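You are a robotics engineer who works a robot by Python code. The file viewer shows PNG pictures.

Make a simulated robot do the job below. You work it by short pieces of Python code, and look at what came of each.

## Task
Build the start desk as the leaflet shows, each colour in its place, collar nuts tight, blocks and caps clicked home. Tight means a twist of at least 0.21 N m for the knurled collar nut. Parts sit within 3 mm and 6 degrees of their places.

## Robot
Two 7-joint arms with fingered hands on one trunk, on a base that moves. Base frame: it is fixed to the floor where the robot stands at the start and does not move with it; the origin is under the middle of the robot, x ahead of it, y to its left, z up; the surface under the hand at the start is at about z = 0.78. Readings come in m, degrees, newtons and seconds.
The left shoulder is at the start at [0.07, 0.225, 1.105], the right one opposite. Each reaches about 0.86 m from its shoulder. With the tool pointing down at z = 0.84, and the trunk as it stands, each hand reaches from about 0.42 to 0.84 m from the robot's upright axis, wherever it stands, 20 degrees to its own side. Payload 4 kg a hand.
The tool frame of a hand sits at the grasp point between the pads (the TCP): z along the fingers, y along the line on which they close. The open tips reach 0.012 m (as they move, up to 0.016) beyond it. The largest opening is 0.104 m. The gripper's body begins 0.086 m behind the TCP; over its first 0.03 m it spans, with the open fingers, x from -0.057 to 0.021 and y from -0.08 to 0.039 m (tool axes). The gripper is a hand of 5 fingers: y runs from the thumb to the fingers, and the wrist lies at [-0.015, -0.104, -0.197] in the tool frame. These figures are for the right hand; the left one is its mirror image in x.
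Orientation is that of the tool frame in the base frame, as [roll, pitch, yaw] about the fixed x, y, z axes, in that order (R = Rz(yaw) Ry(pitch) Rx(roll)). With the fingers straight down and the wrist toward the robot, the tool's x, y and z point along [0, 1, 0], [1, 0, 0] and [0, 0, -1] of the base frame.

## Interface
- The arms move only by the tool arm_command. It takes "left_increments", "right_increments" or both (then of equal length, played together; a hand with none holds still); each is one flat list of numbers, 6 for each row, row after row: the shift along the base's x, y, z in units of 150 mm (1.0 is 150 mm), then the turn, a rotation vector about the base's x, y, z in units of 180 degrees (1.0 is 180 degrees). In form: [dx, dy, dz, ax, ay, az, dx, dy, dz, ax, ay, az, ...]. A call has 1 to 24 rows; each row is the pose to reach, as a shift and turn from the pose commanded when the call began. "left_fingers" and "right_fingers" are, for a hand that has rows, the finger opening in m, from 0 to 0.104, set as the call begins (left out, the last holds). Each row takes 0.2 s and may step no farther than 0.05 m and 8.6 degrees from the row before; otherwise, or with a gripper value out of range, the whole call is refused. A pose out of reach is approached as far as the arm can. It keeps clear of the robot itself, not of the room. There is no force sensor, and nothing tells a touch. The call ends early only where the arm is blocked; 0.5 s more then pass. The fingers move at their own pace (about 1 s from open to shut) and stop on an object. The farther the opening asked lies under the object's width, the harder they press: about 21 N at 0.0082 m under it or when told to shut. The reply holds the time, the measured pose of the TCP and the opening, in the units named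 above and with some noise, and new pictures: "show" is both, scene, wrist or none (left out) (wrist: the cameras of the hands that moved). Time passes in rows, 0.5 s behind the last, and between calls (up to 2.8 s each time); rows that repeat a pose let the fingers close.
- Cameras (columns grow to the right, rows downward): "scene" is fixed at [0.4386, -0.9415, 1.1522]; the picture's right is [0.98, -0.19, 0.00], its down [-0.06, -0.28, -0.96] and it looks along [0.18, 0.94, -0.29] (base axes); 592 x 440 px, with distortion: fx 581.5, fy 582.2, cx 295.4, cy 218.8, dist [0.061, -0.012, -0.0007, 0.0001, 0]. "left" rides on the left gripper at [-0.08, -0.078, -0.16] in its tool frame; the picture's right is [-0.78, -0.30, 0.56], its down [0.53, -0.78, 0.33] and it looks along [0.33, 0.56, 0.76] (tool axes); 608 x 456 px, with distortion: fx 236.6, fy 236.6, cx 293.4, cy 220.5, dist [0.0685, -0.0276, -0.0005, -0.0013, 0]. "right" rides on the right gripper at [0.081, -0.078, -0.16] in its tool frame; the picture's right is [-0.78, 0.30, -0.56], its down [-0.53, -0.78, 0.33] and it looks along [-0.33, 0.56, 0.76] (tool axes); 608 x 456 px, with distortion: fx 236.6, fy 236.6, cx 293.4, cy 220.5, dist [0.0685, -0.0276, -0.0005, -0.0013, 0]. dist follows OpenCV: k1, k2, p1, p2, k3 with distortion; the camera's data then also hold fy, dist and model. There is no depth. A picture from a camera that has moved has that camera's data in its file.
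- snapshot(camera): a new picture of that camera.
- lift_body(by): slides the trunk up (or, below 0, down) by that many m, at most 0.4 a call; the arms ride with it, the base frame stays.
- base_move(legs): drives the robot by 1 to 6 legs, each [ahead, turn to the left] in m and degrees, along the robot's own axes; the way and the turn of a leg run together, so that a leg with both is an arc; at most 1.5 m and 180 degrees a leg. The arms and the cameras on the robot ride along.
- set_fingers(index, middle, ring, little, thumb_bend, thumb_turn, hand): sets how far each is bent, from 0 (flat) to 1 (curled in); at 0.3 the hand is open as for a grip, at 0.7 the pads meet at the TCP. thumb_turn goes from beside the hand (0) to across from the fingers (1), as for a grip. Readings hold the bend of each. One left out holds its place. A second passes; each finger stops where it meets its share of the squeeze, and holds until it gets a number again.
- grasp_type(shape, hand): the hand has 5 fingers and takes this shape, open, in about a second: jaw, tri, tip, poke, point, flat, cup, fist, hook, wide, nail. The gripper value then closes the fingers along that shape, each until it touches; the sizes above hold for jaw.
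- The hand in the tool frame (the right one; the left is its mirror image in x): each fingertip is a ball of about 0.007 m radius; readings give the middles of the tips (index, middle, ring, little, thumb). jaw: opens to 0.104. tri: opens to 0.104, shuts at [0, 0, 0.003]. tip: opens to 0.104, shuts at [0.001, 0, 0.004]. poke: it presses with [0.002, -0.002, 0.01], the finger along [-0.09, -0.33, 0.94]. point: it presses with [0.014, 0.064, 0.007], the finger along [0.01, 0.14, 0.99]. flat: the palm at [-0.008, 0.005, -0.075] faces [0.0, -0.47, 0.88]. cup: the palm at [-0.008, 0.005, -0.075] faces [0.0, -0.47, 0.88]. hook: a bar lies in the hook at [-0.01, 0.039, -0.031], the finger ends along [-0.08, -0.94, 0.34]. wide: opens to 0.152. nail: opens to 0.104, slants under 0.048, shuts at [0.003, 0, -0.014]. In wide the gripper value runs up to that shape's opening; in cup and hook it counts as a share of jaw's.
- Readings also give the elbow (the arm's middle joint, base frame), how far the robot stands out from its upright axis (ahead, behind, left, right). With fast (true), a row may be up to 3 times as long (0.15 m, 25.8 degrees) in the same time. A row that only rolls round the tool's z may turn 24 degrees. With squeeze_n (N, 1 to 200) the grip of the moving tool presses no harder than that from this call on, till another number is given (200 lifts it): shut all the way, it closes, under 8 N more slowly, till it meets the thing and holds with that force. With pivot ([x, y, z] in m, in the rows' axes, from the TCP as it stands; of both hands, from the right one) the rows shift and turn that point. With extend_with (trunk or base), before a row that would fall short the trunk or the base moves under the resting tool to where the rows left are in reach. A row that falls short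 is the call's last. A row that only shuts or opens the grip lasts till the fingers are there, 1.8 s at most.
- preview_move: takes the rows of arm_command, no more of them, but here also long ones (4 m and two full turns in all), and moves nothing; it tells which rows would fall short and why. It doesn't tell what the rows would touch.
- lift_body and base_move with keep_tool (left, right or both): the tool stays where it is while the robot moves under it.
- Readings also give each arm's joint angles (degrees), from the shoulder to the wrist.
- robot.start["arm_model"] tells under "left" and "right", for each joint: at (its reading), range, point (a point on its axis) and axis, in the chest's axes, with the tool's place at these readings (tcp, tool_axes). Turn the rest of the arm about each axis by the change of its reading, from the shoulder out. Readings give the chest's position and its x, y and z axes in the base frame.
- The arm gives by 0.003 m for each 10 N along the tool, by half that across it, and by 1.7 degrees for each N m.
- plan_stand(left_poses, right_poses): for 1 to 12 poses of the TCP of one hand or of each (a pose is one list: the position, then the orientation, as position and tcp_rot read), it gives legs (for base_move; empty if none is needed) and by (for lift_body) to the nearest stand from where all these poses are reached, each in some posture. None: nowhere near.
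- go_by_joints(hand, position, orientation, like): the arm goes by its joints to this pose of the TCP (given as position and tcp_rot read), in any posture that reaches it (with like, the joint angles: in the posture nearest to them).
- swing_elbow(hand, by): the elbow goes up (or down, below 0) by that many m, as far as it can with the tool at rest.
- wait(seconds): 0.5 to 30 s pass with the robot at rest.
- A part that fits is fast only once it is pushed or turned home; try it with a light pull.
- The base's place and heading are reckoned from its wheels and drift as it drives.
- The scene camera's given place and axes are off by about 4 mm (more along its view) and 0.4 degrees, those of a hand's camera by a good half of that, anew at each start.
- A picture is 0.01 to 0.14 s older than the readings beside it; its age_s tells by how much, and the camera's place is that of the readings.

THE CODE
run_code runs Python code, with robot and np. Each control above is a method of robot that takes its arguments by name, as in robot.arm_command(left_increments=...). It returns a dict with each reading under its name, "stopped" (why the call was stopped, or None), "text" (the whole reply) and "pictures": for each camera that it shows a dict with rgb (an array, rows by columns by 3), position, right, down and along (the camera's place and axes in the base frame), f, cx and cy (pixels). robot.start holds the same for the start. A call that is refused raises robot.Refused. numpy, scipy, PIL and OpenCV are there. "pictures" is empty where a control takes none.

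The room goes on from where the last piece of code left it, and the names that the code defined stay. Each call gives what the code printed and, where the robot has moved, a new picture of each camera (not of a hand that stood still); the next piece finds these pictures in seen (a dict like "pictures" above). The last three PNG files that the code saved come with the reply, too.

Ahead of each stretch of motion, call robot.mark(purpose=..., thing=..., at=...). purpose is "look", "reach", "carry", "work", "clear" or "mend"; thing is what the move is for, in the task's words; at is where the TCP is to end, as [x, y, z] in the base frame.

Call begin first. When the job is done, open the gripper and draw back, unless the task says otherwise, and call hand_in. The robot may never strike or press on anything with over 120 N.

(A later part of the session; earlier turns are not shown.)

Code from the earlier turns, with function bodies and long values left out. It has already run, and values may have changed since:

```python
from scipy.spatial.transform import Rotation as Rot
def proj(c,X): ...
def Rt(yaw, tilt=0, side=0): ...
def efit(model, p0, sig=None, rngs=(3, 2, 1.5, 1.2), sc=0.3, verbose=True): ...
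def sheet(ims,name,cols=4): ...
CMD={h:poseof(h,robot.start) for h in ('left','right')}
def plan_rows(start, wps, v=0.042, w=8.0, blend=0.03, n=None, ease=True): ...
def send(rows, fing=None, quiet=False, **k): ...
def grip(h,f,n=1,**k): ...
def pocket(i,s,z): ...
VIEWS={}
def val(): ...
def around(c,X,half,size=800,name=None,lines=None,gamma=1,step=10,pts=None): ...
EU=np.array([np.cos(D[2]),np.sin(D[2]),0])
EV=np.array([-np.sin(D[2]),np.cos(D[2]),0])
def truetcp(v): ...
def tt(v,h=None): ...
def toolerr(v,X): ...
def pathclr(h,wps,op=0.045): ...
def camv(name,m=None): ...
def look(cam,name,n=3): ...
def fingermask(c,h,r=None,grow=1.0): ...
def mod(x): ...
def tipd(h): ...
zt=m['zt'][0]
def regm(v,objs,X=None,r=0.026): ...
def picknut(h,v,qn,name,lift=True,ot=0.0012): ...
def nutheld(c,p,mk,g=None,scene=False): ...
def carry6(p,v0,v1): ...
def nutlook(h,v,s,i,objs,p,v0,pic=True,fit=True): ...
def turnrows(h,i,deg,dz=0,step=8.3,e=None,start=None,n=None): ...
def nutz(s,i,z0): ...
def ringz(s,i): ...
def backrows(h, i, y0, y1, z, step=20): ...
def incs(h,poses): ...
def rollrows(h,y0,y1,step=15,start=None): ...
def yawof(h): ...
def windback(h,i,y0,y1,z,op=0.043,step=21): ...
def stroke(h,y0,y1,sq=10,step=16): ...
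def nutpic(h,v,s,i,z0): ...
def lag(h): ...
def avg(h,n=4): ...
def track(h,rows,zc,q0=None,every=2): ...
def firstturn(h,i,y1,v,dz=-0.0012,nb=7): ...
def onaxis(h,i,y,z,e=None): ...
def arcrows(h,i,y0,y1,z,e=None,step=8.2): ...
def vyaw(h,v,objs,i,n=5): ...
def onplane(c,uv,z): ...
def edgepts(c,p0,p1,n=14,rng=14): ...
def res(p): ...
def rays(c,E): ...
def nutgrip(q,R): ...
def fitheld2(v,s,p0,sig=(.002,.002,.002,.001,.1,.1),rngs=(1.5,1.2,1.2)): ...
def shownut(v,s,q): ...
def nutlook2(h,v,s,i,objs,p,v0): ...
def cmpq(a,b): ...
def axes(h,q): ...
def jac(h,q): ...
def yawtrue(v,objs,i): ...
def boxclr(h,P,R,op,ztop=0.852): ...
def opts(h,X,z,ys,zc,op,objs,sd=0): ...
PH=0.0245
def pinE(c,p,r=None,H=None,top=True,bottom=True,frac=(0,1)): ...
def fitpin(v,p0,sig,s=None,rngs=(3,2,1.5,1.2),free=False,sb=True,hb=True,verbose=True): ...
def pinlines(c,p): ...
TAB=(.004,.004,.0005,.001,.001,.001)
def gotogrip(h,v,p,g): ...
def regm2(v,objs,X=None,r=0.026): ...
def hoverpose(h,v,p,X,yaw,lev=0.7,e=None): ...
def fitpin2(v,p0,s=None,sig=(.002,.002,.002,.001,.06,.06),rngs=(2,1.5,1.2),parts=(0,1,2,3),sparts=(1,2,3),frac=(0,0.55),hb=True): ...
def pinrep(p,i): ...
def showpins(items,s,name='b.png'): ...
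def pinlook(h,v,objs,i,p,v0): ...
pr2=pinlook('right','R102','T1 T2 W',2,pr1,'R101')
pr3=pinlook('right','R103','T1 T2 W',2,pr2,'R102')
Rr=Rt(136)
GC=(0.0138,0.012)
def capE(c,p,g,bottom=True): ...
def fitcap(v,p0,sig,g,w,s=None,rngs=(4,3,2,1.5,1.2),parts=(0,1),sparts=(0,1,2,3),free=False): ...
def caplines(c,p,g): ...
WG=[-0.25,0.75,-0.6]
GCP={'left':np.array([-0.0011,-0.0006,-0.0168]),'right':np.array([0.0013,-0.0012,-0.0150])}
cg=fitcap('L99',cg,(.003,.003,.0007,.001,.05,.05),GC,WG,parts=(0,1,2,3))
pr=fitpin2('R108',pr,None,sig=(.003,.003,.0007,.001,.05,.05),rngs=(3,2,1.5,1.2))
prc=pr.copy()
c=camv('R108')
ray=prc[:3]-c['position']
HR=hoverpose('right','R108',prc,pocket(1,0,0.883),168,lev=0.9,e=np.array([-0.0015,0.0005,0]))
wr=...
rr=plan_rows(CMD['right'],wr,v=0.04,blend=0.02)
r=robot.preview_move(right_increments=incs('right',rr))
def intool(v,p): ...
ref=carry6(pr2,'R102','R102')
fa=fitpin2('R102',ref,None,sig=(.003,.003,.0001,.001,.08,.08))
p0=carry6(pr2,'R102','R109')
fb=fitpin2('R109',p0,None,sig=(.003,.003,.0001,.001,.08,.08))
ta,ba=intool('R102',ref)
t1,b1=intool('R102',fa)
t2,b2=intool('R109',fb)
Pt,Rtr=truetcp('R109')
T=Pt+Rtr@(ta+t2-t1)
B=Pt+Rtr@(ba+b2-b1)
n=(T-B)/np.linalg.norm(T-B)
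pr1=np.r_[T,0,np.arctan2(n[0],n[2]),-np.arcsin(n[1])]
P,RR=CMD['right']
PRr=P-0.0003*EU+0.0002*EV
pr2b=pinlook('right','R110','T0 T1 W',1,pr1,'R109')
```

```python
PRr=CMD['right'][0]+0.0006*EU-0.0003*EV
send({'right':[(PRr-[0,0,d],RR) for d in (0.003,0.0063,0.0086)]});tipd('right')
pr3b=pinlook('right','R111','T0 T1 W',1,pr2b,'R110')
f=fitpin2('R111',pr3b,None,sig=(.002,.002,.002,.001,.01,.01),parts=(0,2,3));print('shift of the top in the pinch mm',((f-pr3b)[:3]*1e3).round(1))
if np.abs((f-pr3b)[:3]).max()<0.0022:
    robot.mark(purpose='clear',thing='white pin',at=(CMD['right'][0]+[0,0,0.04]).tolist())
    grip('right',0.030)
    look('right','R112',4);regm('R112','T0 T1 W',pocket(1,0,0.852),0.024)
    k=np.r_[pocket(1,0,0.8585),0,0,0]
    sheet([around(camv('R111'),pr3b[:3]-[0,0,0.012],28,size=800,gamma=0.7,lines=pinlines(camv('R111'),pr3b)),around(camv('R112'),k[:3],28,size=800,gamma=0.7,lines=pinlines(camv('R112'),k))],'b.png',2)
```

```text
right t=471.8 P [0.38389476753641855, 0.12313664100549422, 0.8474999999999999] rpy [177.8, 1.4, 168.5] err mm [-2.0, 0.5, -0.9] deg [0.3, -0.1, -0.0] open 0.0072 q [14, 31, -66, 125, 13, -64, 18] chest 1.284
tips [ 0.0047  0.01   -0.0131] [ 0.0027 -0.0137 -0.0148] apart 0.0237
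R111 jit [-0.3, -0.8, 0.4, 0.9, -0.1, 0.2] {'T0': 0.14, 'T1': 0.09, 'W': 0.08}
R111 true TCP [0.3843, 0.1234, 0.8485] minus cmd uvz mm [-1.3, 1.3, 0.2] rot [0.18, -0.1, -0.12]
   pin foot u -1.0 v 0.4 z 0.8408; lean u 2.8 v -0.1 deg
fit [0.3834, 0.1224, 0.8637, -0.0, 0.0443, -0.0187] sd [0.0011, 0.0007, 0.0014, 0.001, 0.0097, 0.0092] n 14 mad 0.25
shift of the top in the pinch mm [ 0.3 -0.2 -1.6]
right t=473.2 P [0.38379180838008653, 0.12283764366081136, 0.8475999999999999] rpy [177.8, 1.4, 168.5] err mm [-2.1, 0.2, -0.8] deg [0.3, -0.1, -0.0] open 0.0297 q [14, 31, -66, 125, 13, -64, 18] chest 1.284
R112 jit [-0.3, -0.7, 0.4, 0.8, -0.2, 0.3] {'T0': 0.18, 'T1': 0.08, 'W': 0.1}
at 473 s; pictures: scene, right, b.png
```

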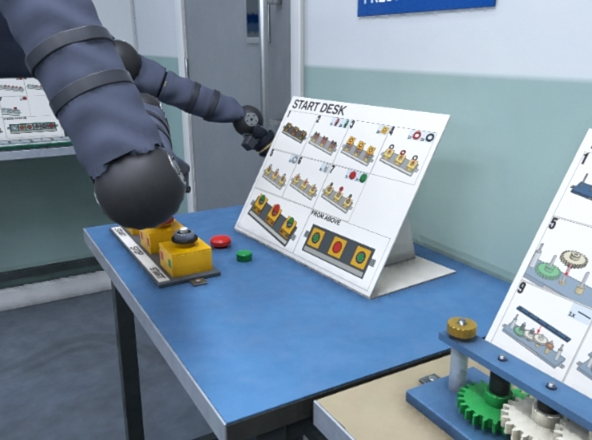

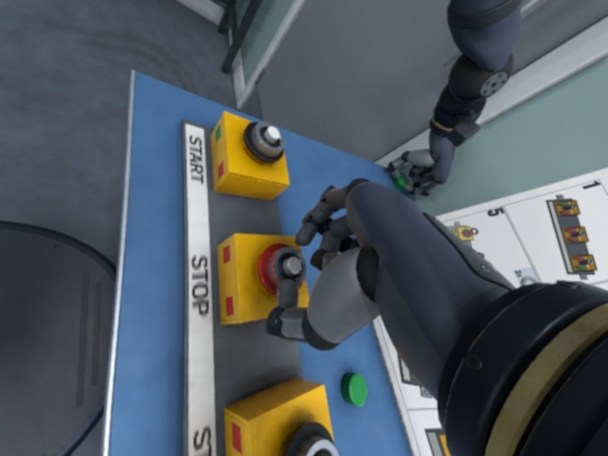

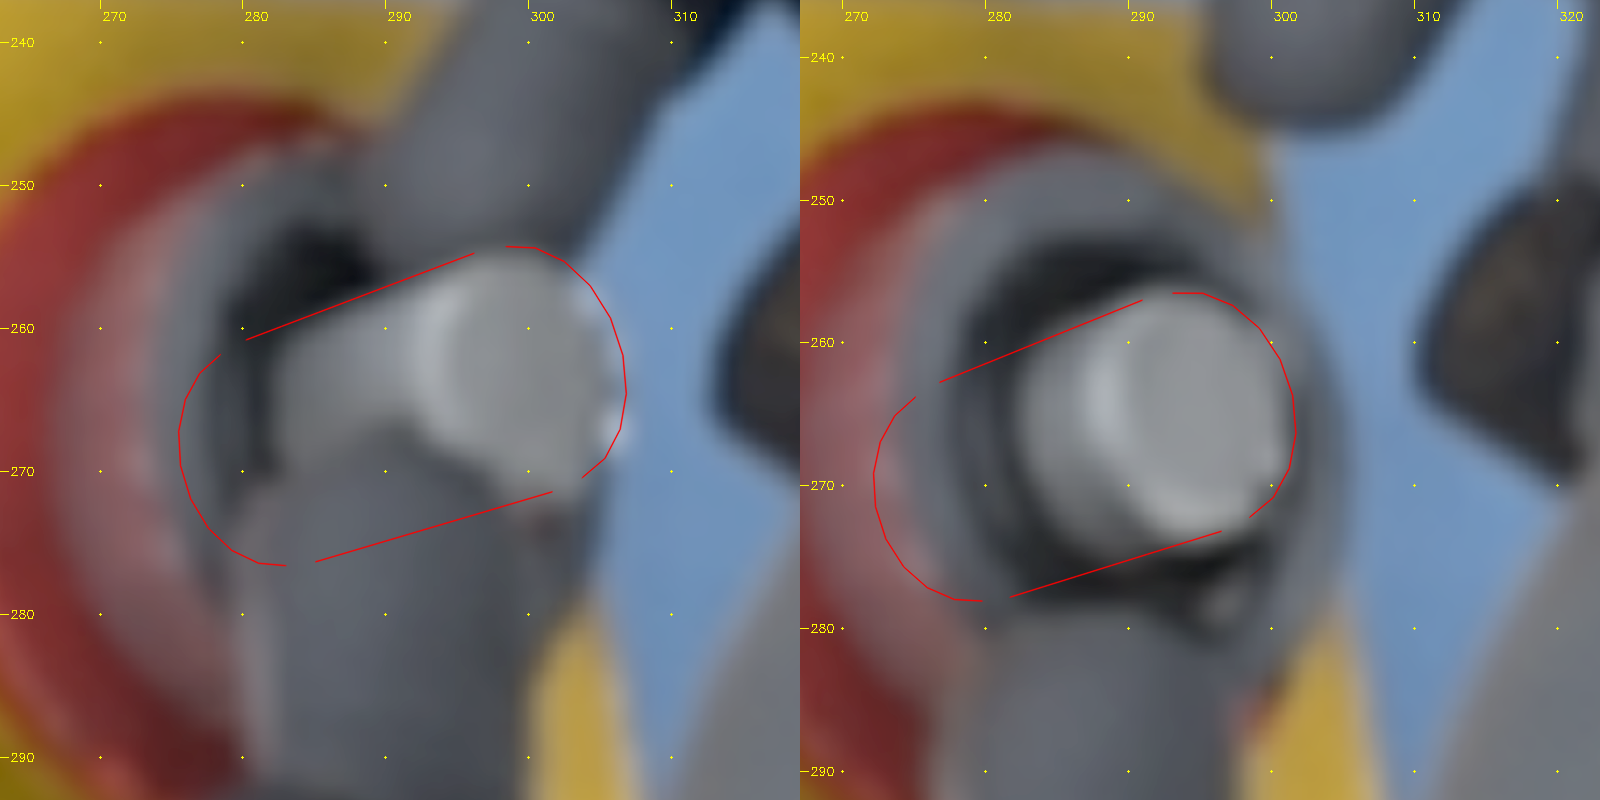

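```python
m=val()
print('c1');opts('right',m['c1'],zt-0.005,range(110,250,15),1.285,0.04,'c2')
print('c2 right');opts('right',m['c2'],zt-0.004,range(140,250,15),1.285,0.05,'c1')
print('c2 left');opts('left',m['c2'],zt-0.004,range(-30,90,15),1.285,0.05,'c1')
print('box1 left');opts('left',pocket(1,0,0),0.85,range(-30,100,15),1.285,0.05,'c1')
g=fitcap('L95',np.r_[m['c1'],zt+0.0125,0,0,0],(.003,.003,.002,.001,.001,.001),GC,WG,s='S82',parts=(0,1,2,3),free=True)
g=fitcap('R112',np.r_[m['c1'],zt+0.0125,0,0,0],(.003,.003,.002,.001,.001,.001),GC,WG,s='S82',parts=(0,1,2,3),free=True)
g=fitcap('R85',np.r_[m['c1'],zt+0.0125,0,0,0],(.003,.003,.002,.001,.001,.001),GC,WG,s='S82',parts=(0,1,2,3),free=True)
```

```text
c1
right 110 [4, 28, -49, 110, -10, -70, 59] chest 0.101 {'leaf': 0.02, 'belt': 0.398, 'wall': 0.273} {'c2': 0.059} [0.15, 0.074, 0.014]
right 125 [13, 37, -59, 110, 0, -60, 55] chest 0.123 {'leaf': 0.021, 'belt': 0.402, 'wall': 0.276} {'c2': 0.058} [0.17, 0.081, 0.016]
right 140 [10, 39, -53, 109, 12, -51, 33] chest 0.138 {'leaf': 0.025, 'belt': 0.399, 'wall': 0.282} {'c2': 0.049} [0.193, 0.09, 0.021]
right 155 [16, 42, -57, 107, 27, -44, 15] chest 0.162 {'leaf': 0.029, 'belt': 0.377, 'wall': 0.279} {'c2': 0.038} [0.188, 0.091, 0.027]
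right 170 [16, 42, -54, 103, 46, -44, -13] chest 0.181 {'leaf': 0.028, 'belt': 0.36, 'wall': 0.276} {'c2': 0.027} [0.176, 0.084, 0.036]
right 185 [24, 43, -61, 99, 64, -44, -35] chest 0.194 {'leaf': 0.029, 'belt': 0.34, 'wall': 0.277} {'c2': 0.017} [0.165, 0.078, 0.046]
right 200 [27, 40, -60, 94, 75, -52, -56] chest 0.210 {'leaf': 0.033, 'belt': 0.328, 'wall': 0.275} {'c2': 0.013} [0.157, 0.064, 0.054]
right 215 [30, 37, -60, 88, 82, -62, -73] chest 0.216 {'leaf': 0.038, 'belt': 0.321, 'wall': 0.249} {'c2': 0.014} [0.155, 0.052, 0.048]
right 230 [39, 35, -69, 83, 90, -67, -86] chest 0.229 {'leaf': 0.041, 'belt': 0.317, 'wall': 0.226} {'c2': 0.02} [0.157, 0.045, 0.033]
right 245 [41, 31, -70, 78, 90, -76, -98] chest 0.226 {'leaf': 0.032, 'belt': 0.322, 'wall': 0.207} {'c2': 0.019} [0.164, 0.045, 0.02]
c2 right
right 140 [14, 27, -59, 106, 4, -59, 38] chest 0.109 {'leaf': 0.024, 'belt': 0.422, 'wall': 0.291} {'c1': 0.039} [0.119, 0.018, 0.018]
right 155 [19, 30, -62, 105, 17, -52, 23] chest 0.131 {'leaf': 0.03, 'belt': 0.402, 'wall': 0.29} {'c1': 0.042} [0.112, 0.029, 0.018]
right 170 [25, 33, -67, 102, 34, -46, 4] chest 0.154 {'leaf': 0.03, 'belt': 0.383, 'wall': 0.287} {'c1': 0.029} [0.104, 0.038, 0.026]
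right 185 [26, 32, -64, 98, 51, -48, -22] chest 0.164 {'leaf': 0.031, 'belt': 0.375, 'wall': 0.287} {'c1': 0.017} [0.09, 0.045, 0.037]
right 200 [28, 30, -62, 93, 64, -54, -45] chest 0.173 {'leaf': 0.036, 'belt': 0.368, 'wall': 0.286} {'c1': 0.01} [0.078, 0.045, 0.047]
right 215 [36, 29, -69, 87, 77, -58, -62] chest 0.192 {'leaf': 0.041, 'belt': 0.357, 'wall': 0.26} {'c1': 0.012} [0.071, 0.034, 0.055]
right 230 [38, 25, -68, 81, 81, -67, -77] chest 0.196 {'leaf': 0.043, 'belt': 0.358, 'wall': 0.237} {'c1': 0.02} [0.071, 0.02, 0.063]
right 245 [44, 21, -76, 75, 89, -72, -91] chest 0.200 {'leaf': 0.032, 'belt': 0.358, 'wall': 0.218} {'c1': 0.033} [0.077, 0.008, 0.063]
c2 left
left -30 [47, 9, -77, 64, 87, -77, -96] chest 0.170 {'leaf': 0.025, 'belt': 0.48, 'wall': 0.216} {'c1': 0.026} [0.111, 0.031, 0.01]
left -15 [41, 13, -71, 71, 81, -71, -82] chest 0.166 {'leaf': 0.034, 'belt': 0.48, 'wall': 0.234} {'c1': 0.026} [0.094, 0.038, 0.018]
left 0 [40, 18, -72, 78, 78, -61, -67] chest 0.175 {'leaf': 0.043, 'belt': 0.484, 'wall': 0.257} {'c1': 0.024} [0.086, 0.044, 0.031]
left 15 [38, 21, -74, 85, 70, -53, -48] chest 0.176 {'leaf': 0.041, 'belt': 0.475, 'wall': 0.283} {'c1': 0.016} [0.087, 0.047, 0.047]
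left 30 [31, 22, -68, 91, 54, -51, -29] chest 0.155 {'leaf': 0.035, 'belt': 0.47, 'wall': 0.288} {'c1': 0.015} [0.079, 0.038, 0.054]
left 45 [29, 24, -70, 95, 38, -48, -5] chest 0.142 {'leaf': 0.031, 'belt': 0.47, 'wall': 0.287} {'c1': 0.02} [0.076, 0.028, 0.06]
left 60 [23, 22, -66, 98, 21, -52, 14] chest 0.119 {'leaf': 0.03, 'belt': 0.475, 'wall': 0.289} {'c1': 0.03} [0.079, 0.017, 0.066]
left 75 [23, 21, -69, 100, 8, -58, 36] chest 0.107 {'leaf': 0.029, 'belt': 0.483, 'wall': 0.292} {'c1': 0.043} [0.087, 0.008, 0.058]
box1 left
left -30 [47, 27, -82, 102, 86, -74, -75] chest 0.181 {'leaf': 0.144, 'belt': 0.562, 'wall': 0.315} {'c1': 0.14} [0.058, 0.008, 0.059]
left -15 [46, 31, -82, 107, 81, -65, -61] chest 0.150 {'leaf': 0.153, 'belt': 0.56, 'wall': 0.333} {'c1': 0.135} [0.052, 0.008, 0.053]
left 0 [37, 34, -74, 112, 70, -63, -47] chest 0.121 {'leaf': 0.162, 'belt': 0.561, 'wall': 0.356} {'c1': 0.132} [0.047, 0.008, 0.049]
left 15 [34, 37, -75, 116, 59, -57, -29] chest 0.096 {'leaf': 0.159, 'belt': 0.559, 'wall': 0.382} {'c1': 0.133} [0.045, 0.008, 0.047]
left 30 [25, 37, -68, 121, 44, -58, -13] chest 0.076 {'leaf': 0.154, 'belt': 0.552, 'wall': 0.387} {'c1': 0.125} [0.046, 0.008, 0.048]
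left 45 [24, 37, -71, 124, 29, -58, 10] chest 0.062 {'leaf': 0.15, 'belt': 0.55, 'wall': 0.386} {'c1': 0.119} [0.049, 0.008, 0.051]
left 60 [17, 35, -68, 127, 14, -65, 24] chest 0.056 {'leaf': 0.149, 'belt': 0.552, 'wall': 0.388} {'c1': 0.117} [0.055, 0.008, 0.056]
left 75 [11, 31, -66, 128, 1, -72, 37] chest 0.035 {'leaf': 0.148, 'belt': 0.558, 'wall': 0.391} {'c1': 0.119} [0.063, 0.008, 0.064]
left 90 [0, 23, -60, 127, -13, -79, 42] chest 0.007 {'leaf': 0.142, 'belt': 0.568, 'wall': 0.383} {'c1': 0.124} [0.071, 0.008, 0.074]
fit [0.5254, 0.0419, 0.7943, 0.0, -0.0001, -0.0001, 0.0136, 0.0145] sd [0.0001, 0.0001, 0.0002, 0.001, 0.001, 0.001, 0.0001, 0.0002] n 68 mad 0.13
fit [0.5253, 0.0418, 0.7941, -0.0, -0.0, -0.0, 0.0134, 0.0144] sd [0.0001, 0.0001, 0.0002, 0.001, 0.001, 0.001, 0.0001, 0.0002] n 68 mad 0.14
fit [0.5254, 0.0418, 0.7944, -0.0, -0.0, -0.0, 0.0137, 0.0144] sd [0.0, 0.0002, 0.0003, 0.001, 0.001, 0.001, 0.0001, 0.0002] n 68 mad 0.23
at 473 s; pictures: none, as the robot has not moved
```

```python
THING='green cap';GC=(0.0138,0.0138)
def fitcap2(v,p0,g,w,s=None,sig=(.002,.002,.001,.001,.06,.06),rngs=(2.5,1.5,1.2),parts=(0,1,2,3),sparts=(0,1,2,3),E=None):
    E=E or capE;c=camv(v);o=dict(w=w,sign=1,thr=4)
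    Pt,Rtr=truetcp(v);T=np.array(VIEWS[v]['read'][c['cam']+'_fingertips'])[4];u=proj(c,Pt+Rtr@T)
    yy,xx=np.mgrid[:c['rgb'].shape[0],:c['rgb'].shape[1]];mk=~(((xx-u[0])**2+np.minimum(yy-u[1],0)**2)<13.5**2)
    if s: cs=camv(s);ms=fingermask(cs,c['cam'],r=VIEWS[v]['read'],grow=0.9)
    return efit(lambda p:[(c,E(c,p,g)[j],dict(o,mask=mk)) for j in parts]+([(cs,E(cs,p,g)[j],dict(o,mask=ms)) for j in sparts] if s else []),p0,sig,rngs=rngs)
p0=cg.copy();p0[2]=zt+0.0133;p0[4:]=0
cg=fitcap2('L99',p0,GC,WG,sig=(.003,.003,.0006,.001,.04,.04));toolerr('L99',cg[:3])
HL=hoverpose('left','L99',cg,pocket(0,0,0.880),88,lev=1.0,e=np.array([0.0002,0.002,0]))
Rr=Rt(150);Pr=np.r_[m['c1'],zt+0.019]-Rr@[0.0013,-0.001,0]-np.array([-0.0015,0.0008,0])
P0,R0=CMD['right'];P1,R1=CMD['left']
wr=[(P0+[0,0,0.036],R0),(np.array([0.49,0.065,0.885]),Rt(156)),(Pr+[0,0,0.045],Rr),(Pr,Rr)]
wl=[(P1+[-0.004,0,0.03],R1),(np.array([0.52,0.39,0.885]),Rt(78,-5,6)),(HL[0]+[0.015,0.02,0.018],HL[1]),HL]
pathclr('right',wr,0.04);pathclr('left',wl,0.03)
rl=plan_rows(CMD['left'],wl,v=0.036,blend=0.02);n=len(rl);rr=plan_rows(CMD['right'],wr,v=0.036,blend=0.02,n=n-3);print(n,[min(boxclr('right',P,R,0.04,0.859)) for P,R in rr],[min(boxclr('left',P,R,0.03,0.859)) for P,R in rl[-4:]])
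r=robot.preview_move(right_increments=incs('right',rr+[rr[-1]]*3),left_increments=incs('left',rl));print(r['text'][:100])
```

```text
fit [0.6804, 0.4159, 0.7942, 0.0, -0.0101, 0.0228] sd [0.0003, 0.0002, 0.0004, 0.001, 0.0244, 0.0188] n 25 mad 0.17
target in tool mm [ -1.9  -0.7 -17.3]
min clearance {'leaf': (0.038, 2), 'belt': (0.409, 20), 'wall': (0.278, 12)}
min clearance {'leaf': (0.078, 21), 'belt': (0.686, 4), 'wall': (0.019, 7)}
14 [0.011, 0.03, 0.036, 0.042, 0.04, 0.042, 0.041, 0.043, 0.039, 0.029, 0.029] [0.048, 0.031, 0.02, 0.011]
every row is in reach
left fingertips at the last pose, as now bent (base frame): [[0.36, 0.242, 0.8
at 473 s; pictures: scene
```

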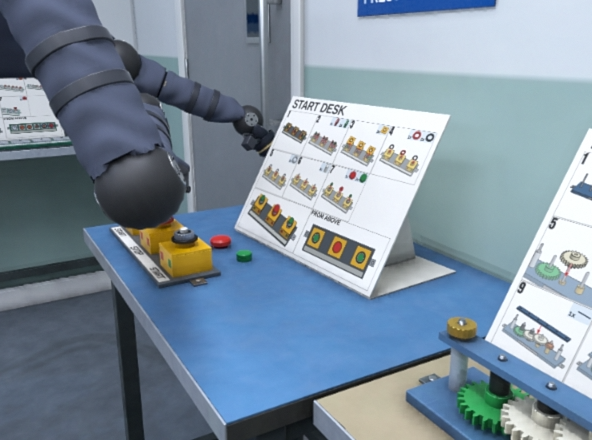

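```python
robot.mark(purpose='carry',thing=THING,at=HL[0].tolist())
send({'right':rr,'left':rl},{'right':0.040});tipd('left')
def caprep(p,i,g):
    R=Rot.from_euler('ZYX',[0,p[4],p[5]]).as_matrix();B=p[:3]-R[:,2]*g[1];d=B-pocket(i,0,0);n=R[:,2]
    print('   cap foot u %.1f v %.1f z %.4f (top %.4f); lean u %.1f v %.1f deg'%(d@EU*1e3,d@EV*1e3,B[2],p[2],np.degrees(n@EU),np.degrees(n@EV)));return B
def caplook(h,v,s,objs,i,p,v0,g=None,w=None,E=None,sig=(.0015,.0015,.0015,.001,.05,.05),pic='b.png',**k):
    g=g or GC;w=w or WG;E=E or capE
    look(h,v,4);regm(v,objs,pocket(i,0,0.855),0.026);tt(v);look('scene',s,6);q=carry6(p,v0,v);caprep(q,i,g)
    q=fitcap2(v,q,g,w,s,sig=sig,E=E,**k);caprep(q,i,g);toolerr(v,q[:3]);c,cs=camv(v),camv(s)
    L=lambda c:[(proj(c,e[0]),(255,255,0)) for e in E(c,q,g)]
    sheet([around(c,q[:3]-[0,0,0.008],42,size=800,gamma=0.7,lines=L(c)),around(cs,q[:3]-[0,0,0.012],20,size=800,gamma=0.7,lines=L(cs))],pic,2);return q
cg1=caplook('left','L100','S83','T0 T1 W',0,cg,'L99')
look('right','R113',4);regm('R113','T1 T2',pocket(2,0,0.852),0.026);tt('R113')
cr=fitcap2('R113',np.r_[m['c1'],zt+0.0133,0,0,0],GC,WG,sig=TAB,rngs=(4,3,2,1.2));toolerr('R113',cr[:3])
sheet([around(camv('R113'),cr[:3],45,size=700,gamma=0.8,lines=caplines(camv('R113'),cr,GC))],'a.png',1)
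```

```text
right t=476.4 P [0.5278943259211764, 0.04140991841737893, 0.8002999999999999] rpy [179.9, -0.1, 150.8] err mm [-0.5, 0.1, 0.3] deg [0.1, 0.0, 0.2] open 0.0401 q [14, 43, -53, 112, 24, -50, 20] chest 1.284
left t=476.4 P [0.342882442219944, 0.24354772509718262, 0.8655999999999999] rpy [-179.8, -4.4, 88.6] err mm [-0.5, 1.8, 2.7] deg [-0.1, 0.0, 0.0] open 0.0211 q [32, 55, -88, 138, -2, -72, 67] chest 1.284
tips [-0.0037  0.0165 -0.0128] [-0.0016 -0.021  -0.0148] apart 0.0375
L100 jit [-0.2, -0.2, 0.3, 1.1, -1.1, 1.2] {'T0': 0.08, 'T1': 0.08, 'W': 0.07}
L100 true TCP [0.3426, 0.2423, 0.8659] minus cmd uvz mm [-0.5, 0.7, 3.0] rot [-0.1, -0.07, -0.06]
   cap foot u -1.4 v -1.1 z 0.8692 (top 0.8830); lean u -0.0 v 0.1 deg
fit [0.3424, 0.2395, 0.8819, -0.0, 0.0581, 0.02] sd [0.0003, 0.0003, 0.0006, 0.001, 0.025, 0.0197] n 26 mad 0.14
   cap foot u -1.5 v -0.4 z 0.8681 (top 0.8819); lean u 2.8 v -2.2 deg
target in tool mm [ -1.6  -0.2 -16.1]
R113 jit [-0.5, 0.1, -0.2, -0.5, -0.2, 1.7] {'T1': 0.1, 'T2': 0.13}
R113 true TCP [0.5274, 0.0419, 0.8008] minus cmd uvz mm [-0.8, 0.9, 0.7] rot [0.13, 0.18, 0.18]
fit [0.5249, 0.0414, 0.794, -0.0, 0.0, -0.0] sd [0.0003, 0.0001, 0.0004, 0.001, 0.001, 0.001] n 26 mad 0.16
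target in tool mm [ 1.8 -1.7  6.8]
at 476 s; pictures: scene, right, left, b.png, a.png
```

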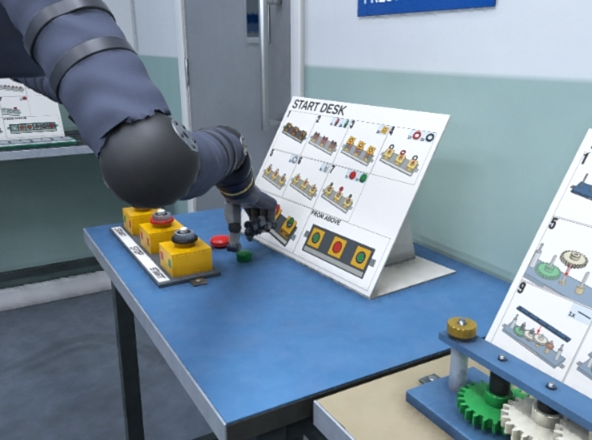

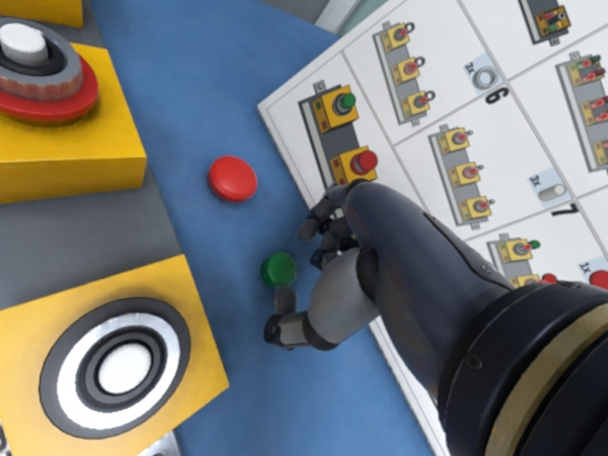

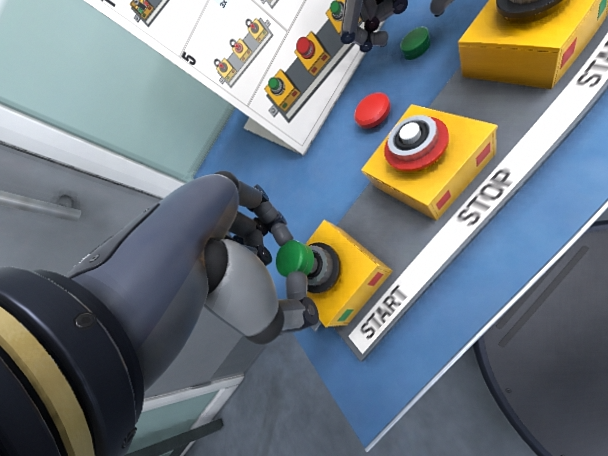

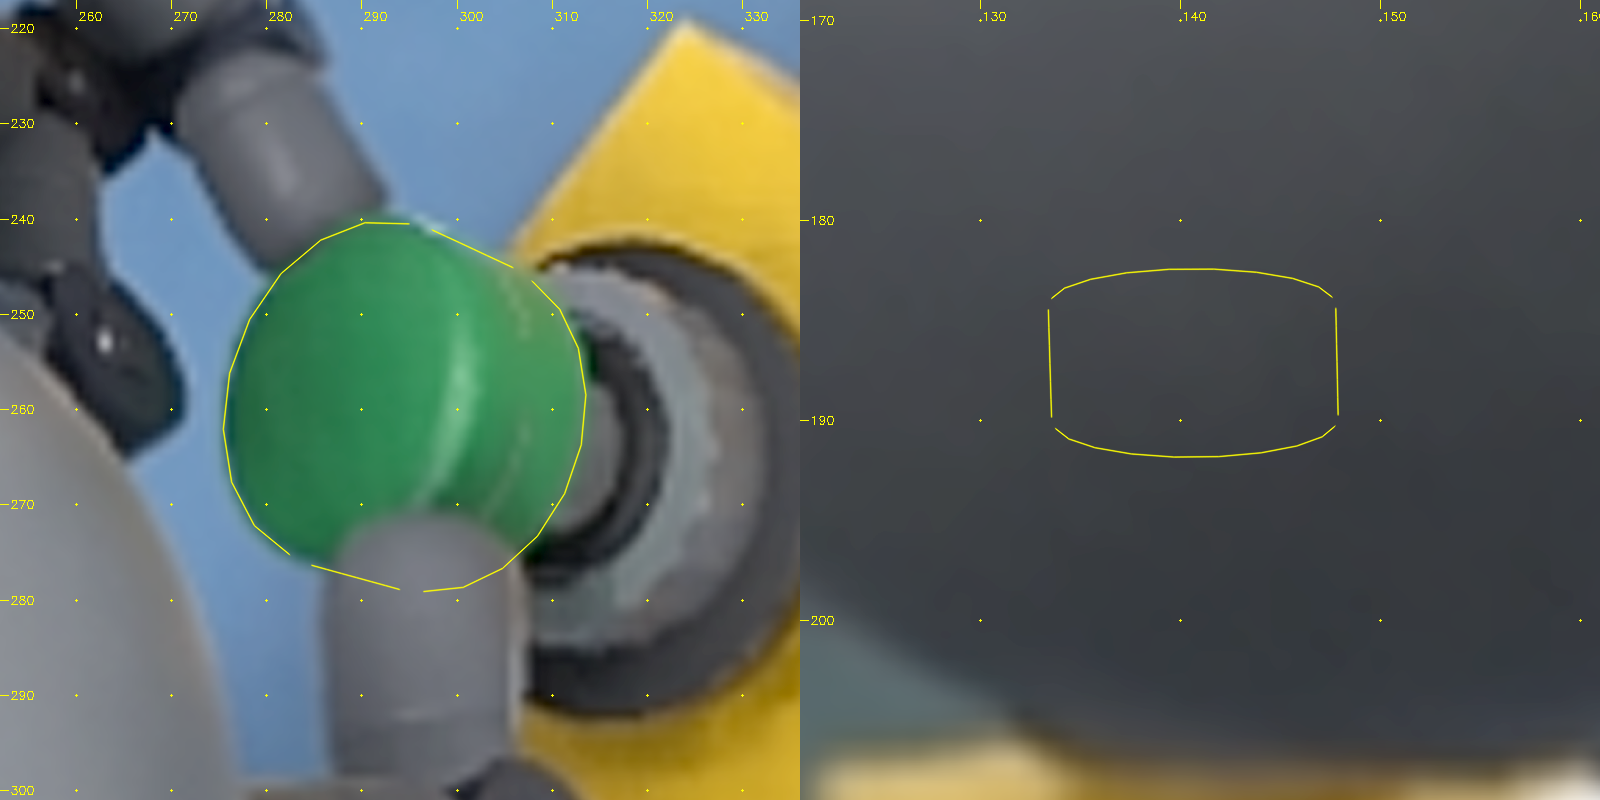

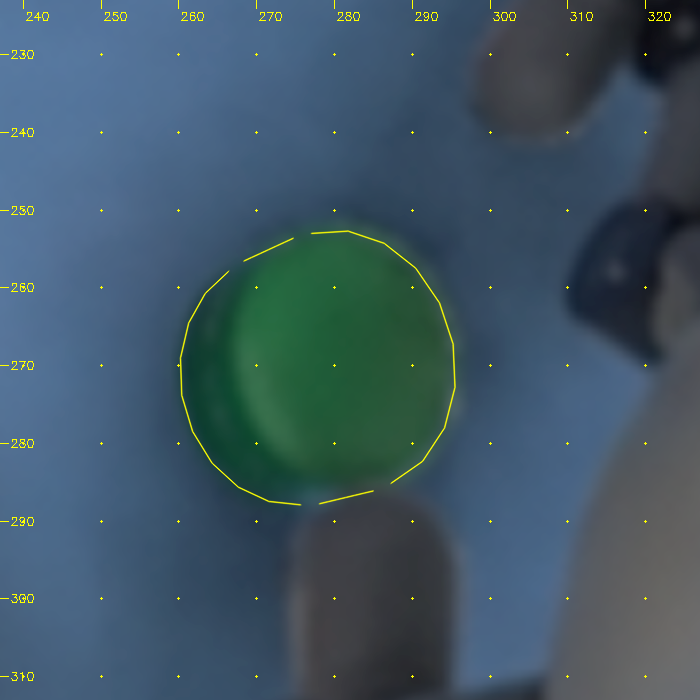

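```python
GCP['right']=np.array([0.0013,-0.0012,-0.0160])
PRr=gotogrip('right','R113',cr,GCP['right'])
robot.mark(purpose='reach',thing=THING,at=PRr.tolist())
send({'right':[(PRr+[0,0,d],Rr) for d in (0.018,0.010,0.003,0)]})
look('right','R114',4);regm('R114','T1 T2',pocket(2,0,0.852),0.026);tt('R114')
cr=fitcap2('R114',cr,GC,WG,sig=TAB,rngs=(4,3,2,1.2));er,_=toolerr('R114',cr[:3])
d=er-GCP['right'];d=np.where(np.abs(d)>0.0008,d,0)
if np.abs(d).max()<0.004:
    PRr=PRr+Rr@d
    send({'right':[(PRr,Rr)]*(3 if d.any() else 1)},{'right':0.0},squeeze_n=4)
    if tipd('right')>0.0415: grip('right',0.0);tipd('right')
    look('right','R115',4);regm('R115','T1 T2',pocket(2,0,0.852),0.026);tt('R115')
    cr=fitcap2('R115',cr,GC,WG,sig=(.003,.003,.0005,.001,.04,.04));toolerr('R115',cr[:3])
sheet([around(camv(v),cr[:3],40,size=800,gamma=0.7,lines=caplines(camv(v),cr,GC)) for v in ('R114','R115') if v in VIEWS],'a.png',2)
```

```text
right t=477.5 P [0.5268993147929524, 0.04191977413688243, 0.7767999999999999] rpy [179.9, -0.1, 150.8] err mm [-0.8, 0.7, -0.4] deg [0.1, 0.0, 0.2] open 0.0401 q [13, 41, -54, 108, 23, -46, 19] chest 1.284
R114 jit [0.0, -0.3, -0.1, 0.1, 0.4, 1.1] {'T1': 0.1, 'T2': 0.2}
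R114 true TCP [0.5275, 0.0419, 0.7781] minus cmd uvz mm [0.1, 0.7, 0.8] rot [0.08, 0.14, 0.17]
fit [0.5256, 0.0415, 0.7936, 0.0, -0.0, -0.0001] sd [0.0003, 0.0001, 0.0004, 0.001, 0.001, 0.001] n 26 mad 0.23
target in tool mm [  1.5  -1.4 -15.5]
right t=479.0 P [0.527291391169654, 0.041115861134852674, 0.7775999999999998] rpy [179.8, -0.1, 150.8] err mm [-0.4, -0.1, 0.4] deg [0.2, -0.0, 0.2] open 0.0216 q [13, 41, -54, 108, 22, -46, 20] chest 1.284
tips [ 0.0029  0.0175 -0.0134] [ 0.0034 -0.0193 -0.0153] apart 0.0368
R115 jit [-0.0, -0.2, -0.1, 0.1, 0.3, 1.1] {'T1': 0.08, 'T2': 0.18}
R115 true TCP [0.5273, 0.0418, 0.7786] minus cmd uvz mm [-0.1, 0.7, 1.3] rot [0.11, 0.11, 0.14]
fit [0.5258, 0.0417, 0.7934, 0.0, -0.0166, -0.0235] sd [0.0003, 0.0002, 0.0004, 0.001, 0.0287, 0.0225] n 21 mad 0.16
target in tool mm [  1.3  -0.9 -14.8]
at 479 s; pictures: scene, right, a.png
```

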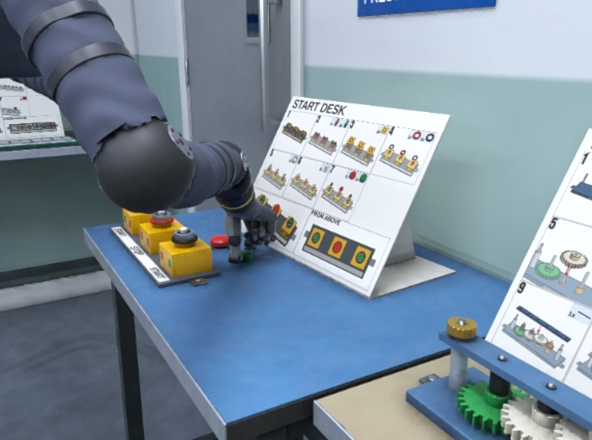

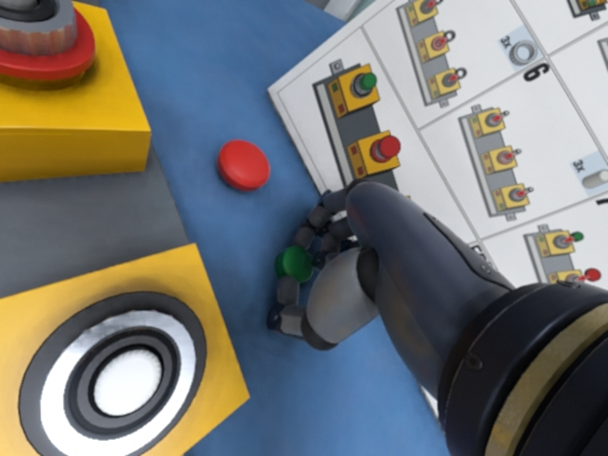

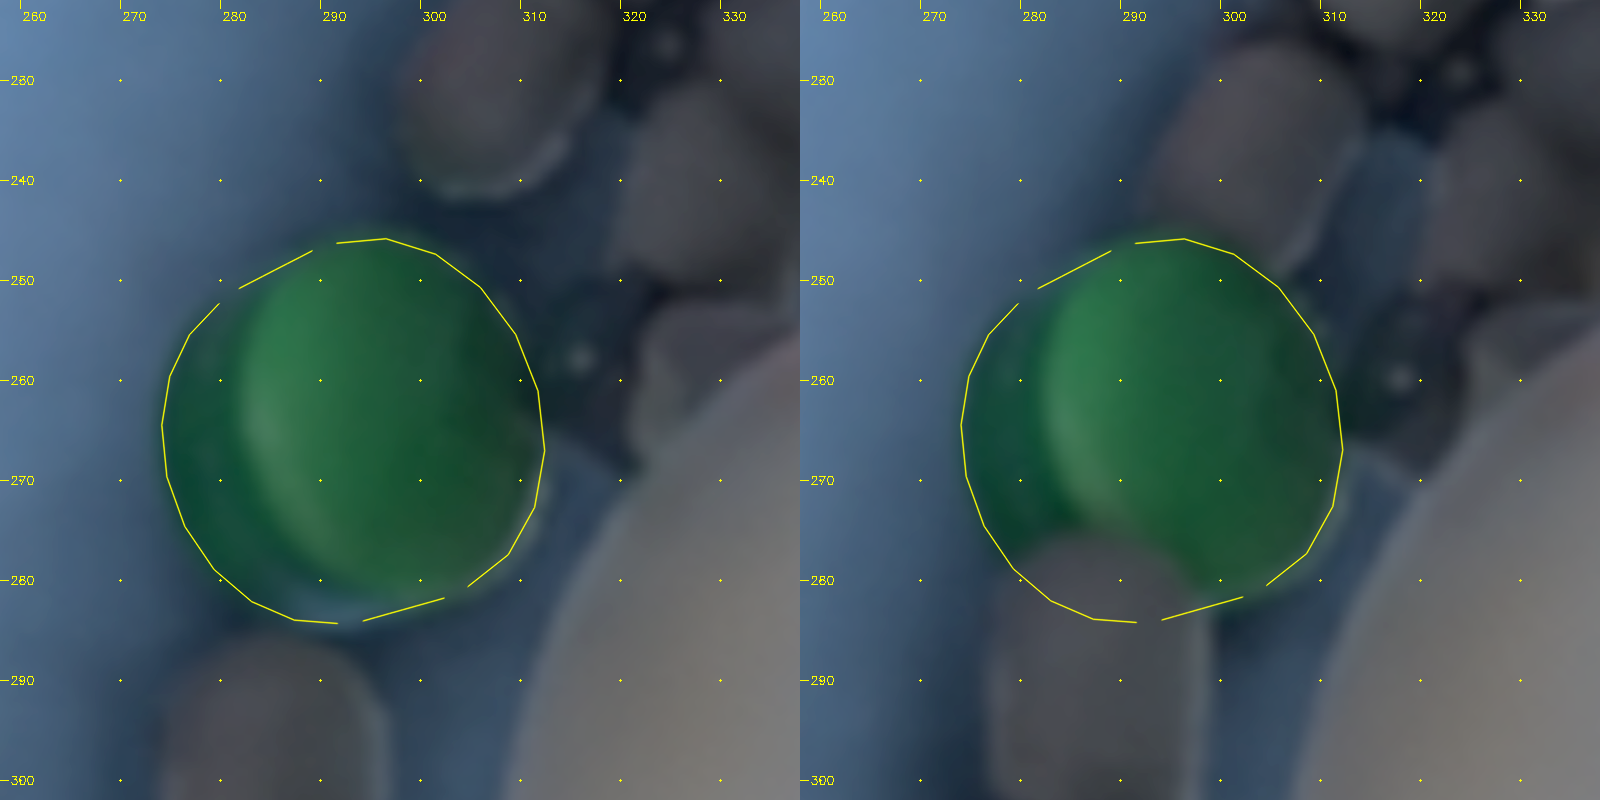

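```python
crc=cr.copy();crc[4:]*=0.3
HR=hoverpose('right','R115',crc,pocket(2,0,0.8785),143,lev=1.0,e=np.array([-0.0018,0.0003,0.0005]))
wr=[(PRr+[0,0,0.05],Rr),(np.array([0.50,0.03,0.885]),Rt(147)),(HR[0]+[0.008,0.003,0.016],HR[1]),HR]
rr=plan_rows(CMD['right'],wr,v=0.034,blend=0.02);print(len(rr),[min(boxclr('right',P,R,0.03,0.859)) for P,R in rr],[(r_[0]*1e3).round(0).tolist() for r_ in rr])
P,RL=CMD['left'];PL=P+0.0015*EU+0.0009*EV-[0,0,0.0060]
rl=[(P,RL)]*(len(rr)-3)+plan_rows((P,RL),[(PL,RL)],n=3)
robot.mark(purpose='carry',thing=THING,at=HR[0].tolist())
send({'right':rr,'left':rl});tipd('right')
cg2=caplook('left','L101','S84','T0 T1 W',0,cg,'L99',pic='a.png')
cr1=caplook('right','R116','S84','T1 T2 W',2,crc,'R115',pic='b.png')
```

```text
7 [0.032, 0.035, 0.04, 0.043, 0.03, 0.022, 0.011] [[528.0, 41.0, 796.0], [525.0, 40.0, 829.0], [512.0, 35.0, 860.0], [494.0, 28.0, 883.0], [463.0, 17.0, 882.0], [435.0, 7.0, 874.0], [426.0, 4.0, 863.0]]
right t=480.9 P [0.42569816169331576, 0.001817696743012708, 0.8632999999999998] rpy [180.0, -0.7, 143.5] err mm [-0.7, -1.7, 0.1] deg [-0.1, 0.2, -0.1] open 0.0216 q [-2, 49, -51, 138, 5, -64, 38] chest 1.284
left t=480.9 P [0.3471950765001877, 0.24480517711013053, 0.8585999999999999] rpy [-179.7, -4.3, 88.5] err mm [2.7, 1.7, 1.7] deg [-0.2, 0.1, -0.1] open 0.0212 q [32, 54, -88, 136, -2, -71, 67] chest 1.284
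tips [ 0.0024  0.0177 -0.013 ] [ 0.0034 -0.0193 -0.0153] apart 0.0370
L101 jit [0.1, -0.6, -0.5, 1.6, 0.2, -0.4] {'T0': 0.09, 'T1': 0.13, 'W': 0.11}
L101 true TCP [0.3447, 0.244, 0.8582] minus cmd uvz mm [0.4, 0.8, 1.3] rot [-0.18, 0.02, -0.18]
   cap foot u 1.1 v -0.1 z 0.8615 (top 0.8753); lean u 0.1 v 0.2 deg
fit [0.3435, 0.2414, 0.8734, 0.0, -0.0026, 0.0031] sd [0.0002, 0.0002, 0.0002, 0.001, 0.0201, 0.0163] n 53 mad 0.33
   cap foot u 0.9 v 0.6 z 0.8596 (top 0.8734); lean u -0.2 v -0.1 deg
target in tool mm [ -1.5  -1.1 -15.4]
R116 jit [0.3, -0.1, -0.8, 1.2, -0.5, 2.6] {'T1': 0.17, 'T2': 0.07, 'W': 0.06}
R116 true TCP [0.4262, 0.002, 0.8647] minus cmd uvz mm [-0.7, -1.4, 1.5] rot [0.05, 0.18, -0.01]
   cap foot u 0.9 v -2.2 z 0.8658 (top 0.8796); lean u 0.2 v -0.1 deg
fit [0.4245, 0.0017, 0.8808, 0.0, 0.0356, 0.0058] sd [0.0002, 0.0001, 0.0002, 0.001, 0.0233, 0.0162] n 35 mad 0.10
   cap foot u 0.2 v -2.1 z 0.8670 (top 0.8808); lean u 1.8 v -1.0 deg
target in tool mm [  1.3  -1.2 -16. ]
at 481 s; pictures: scene, right, left, a.png, b.png
```

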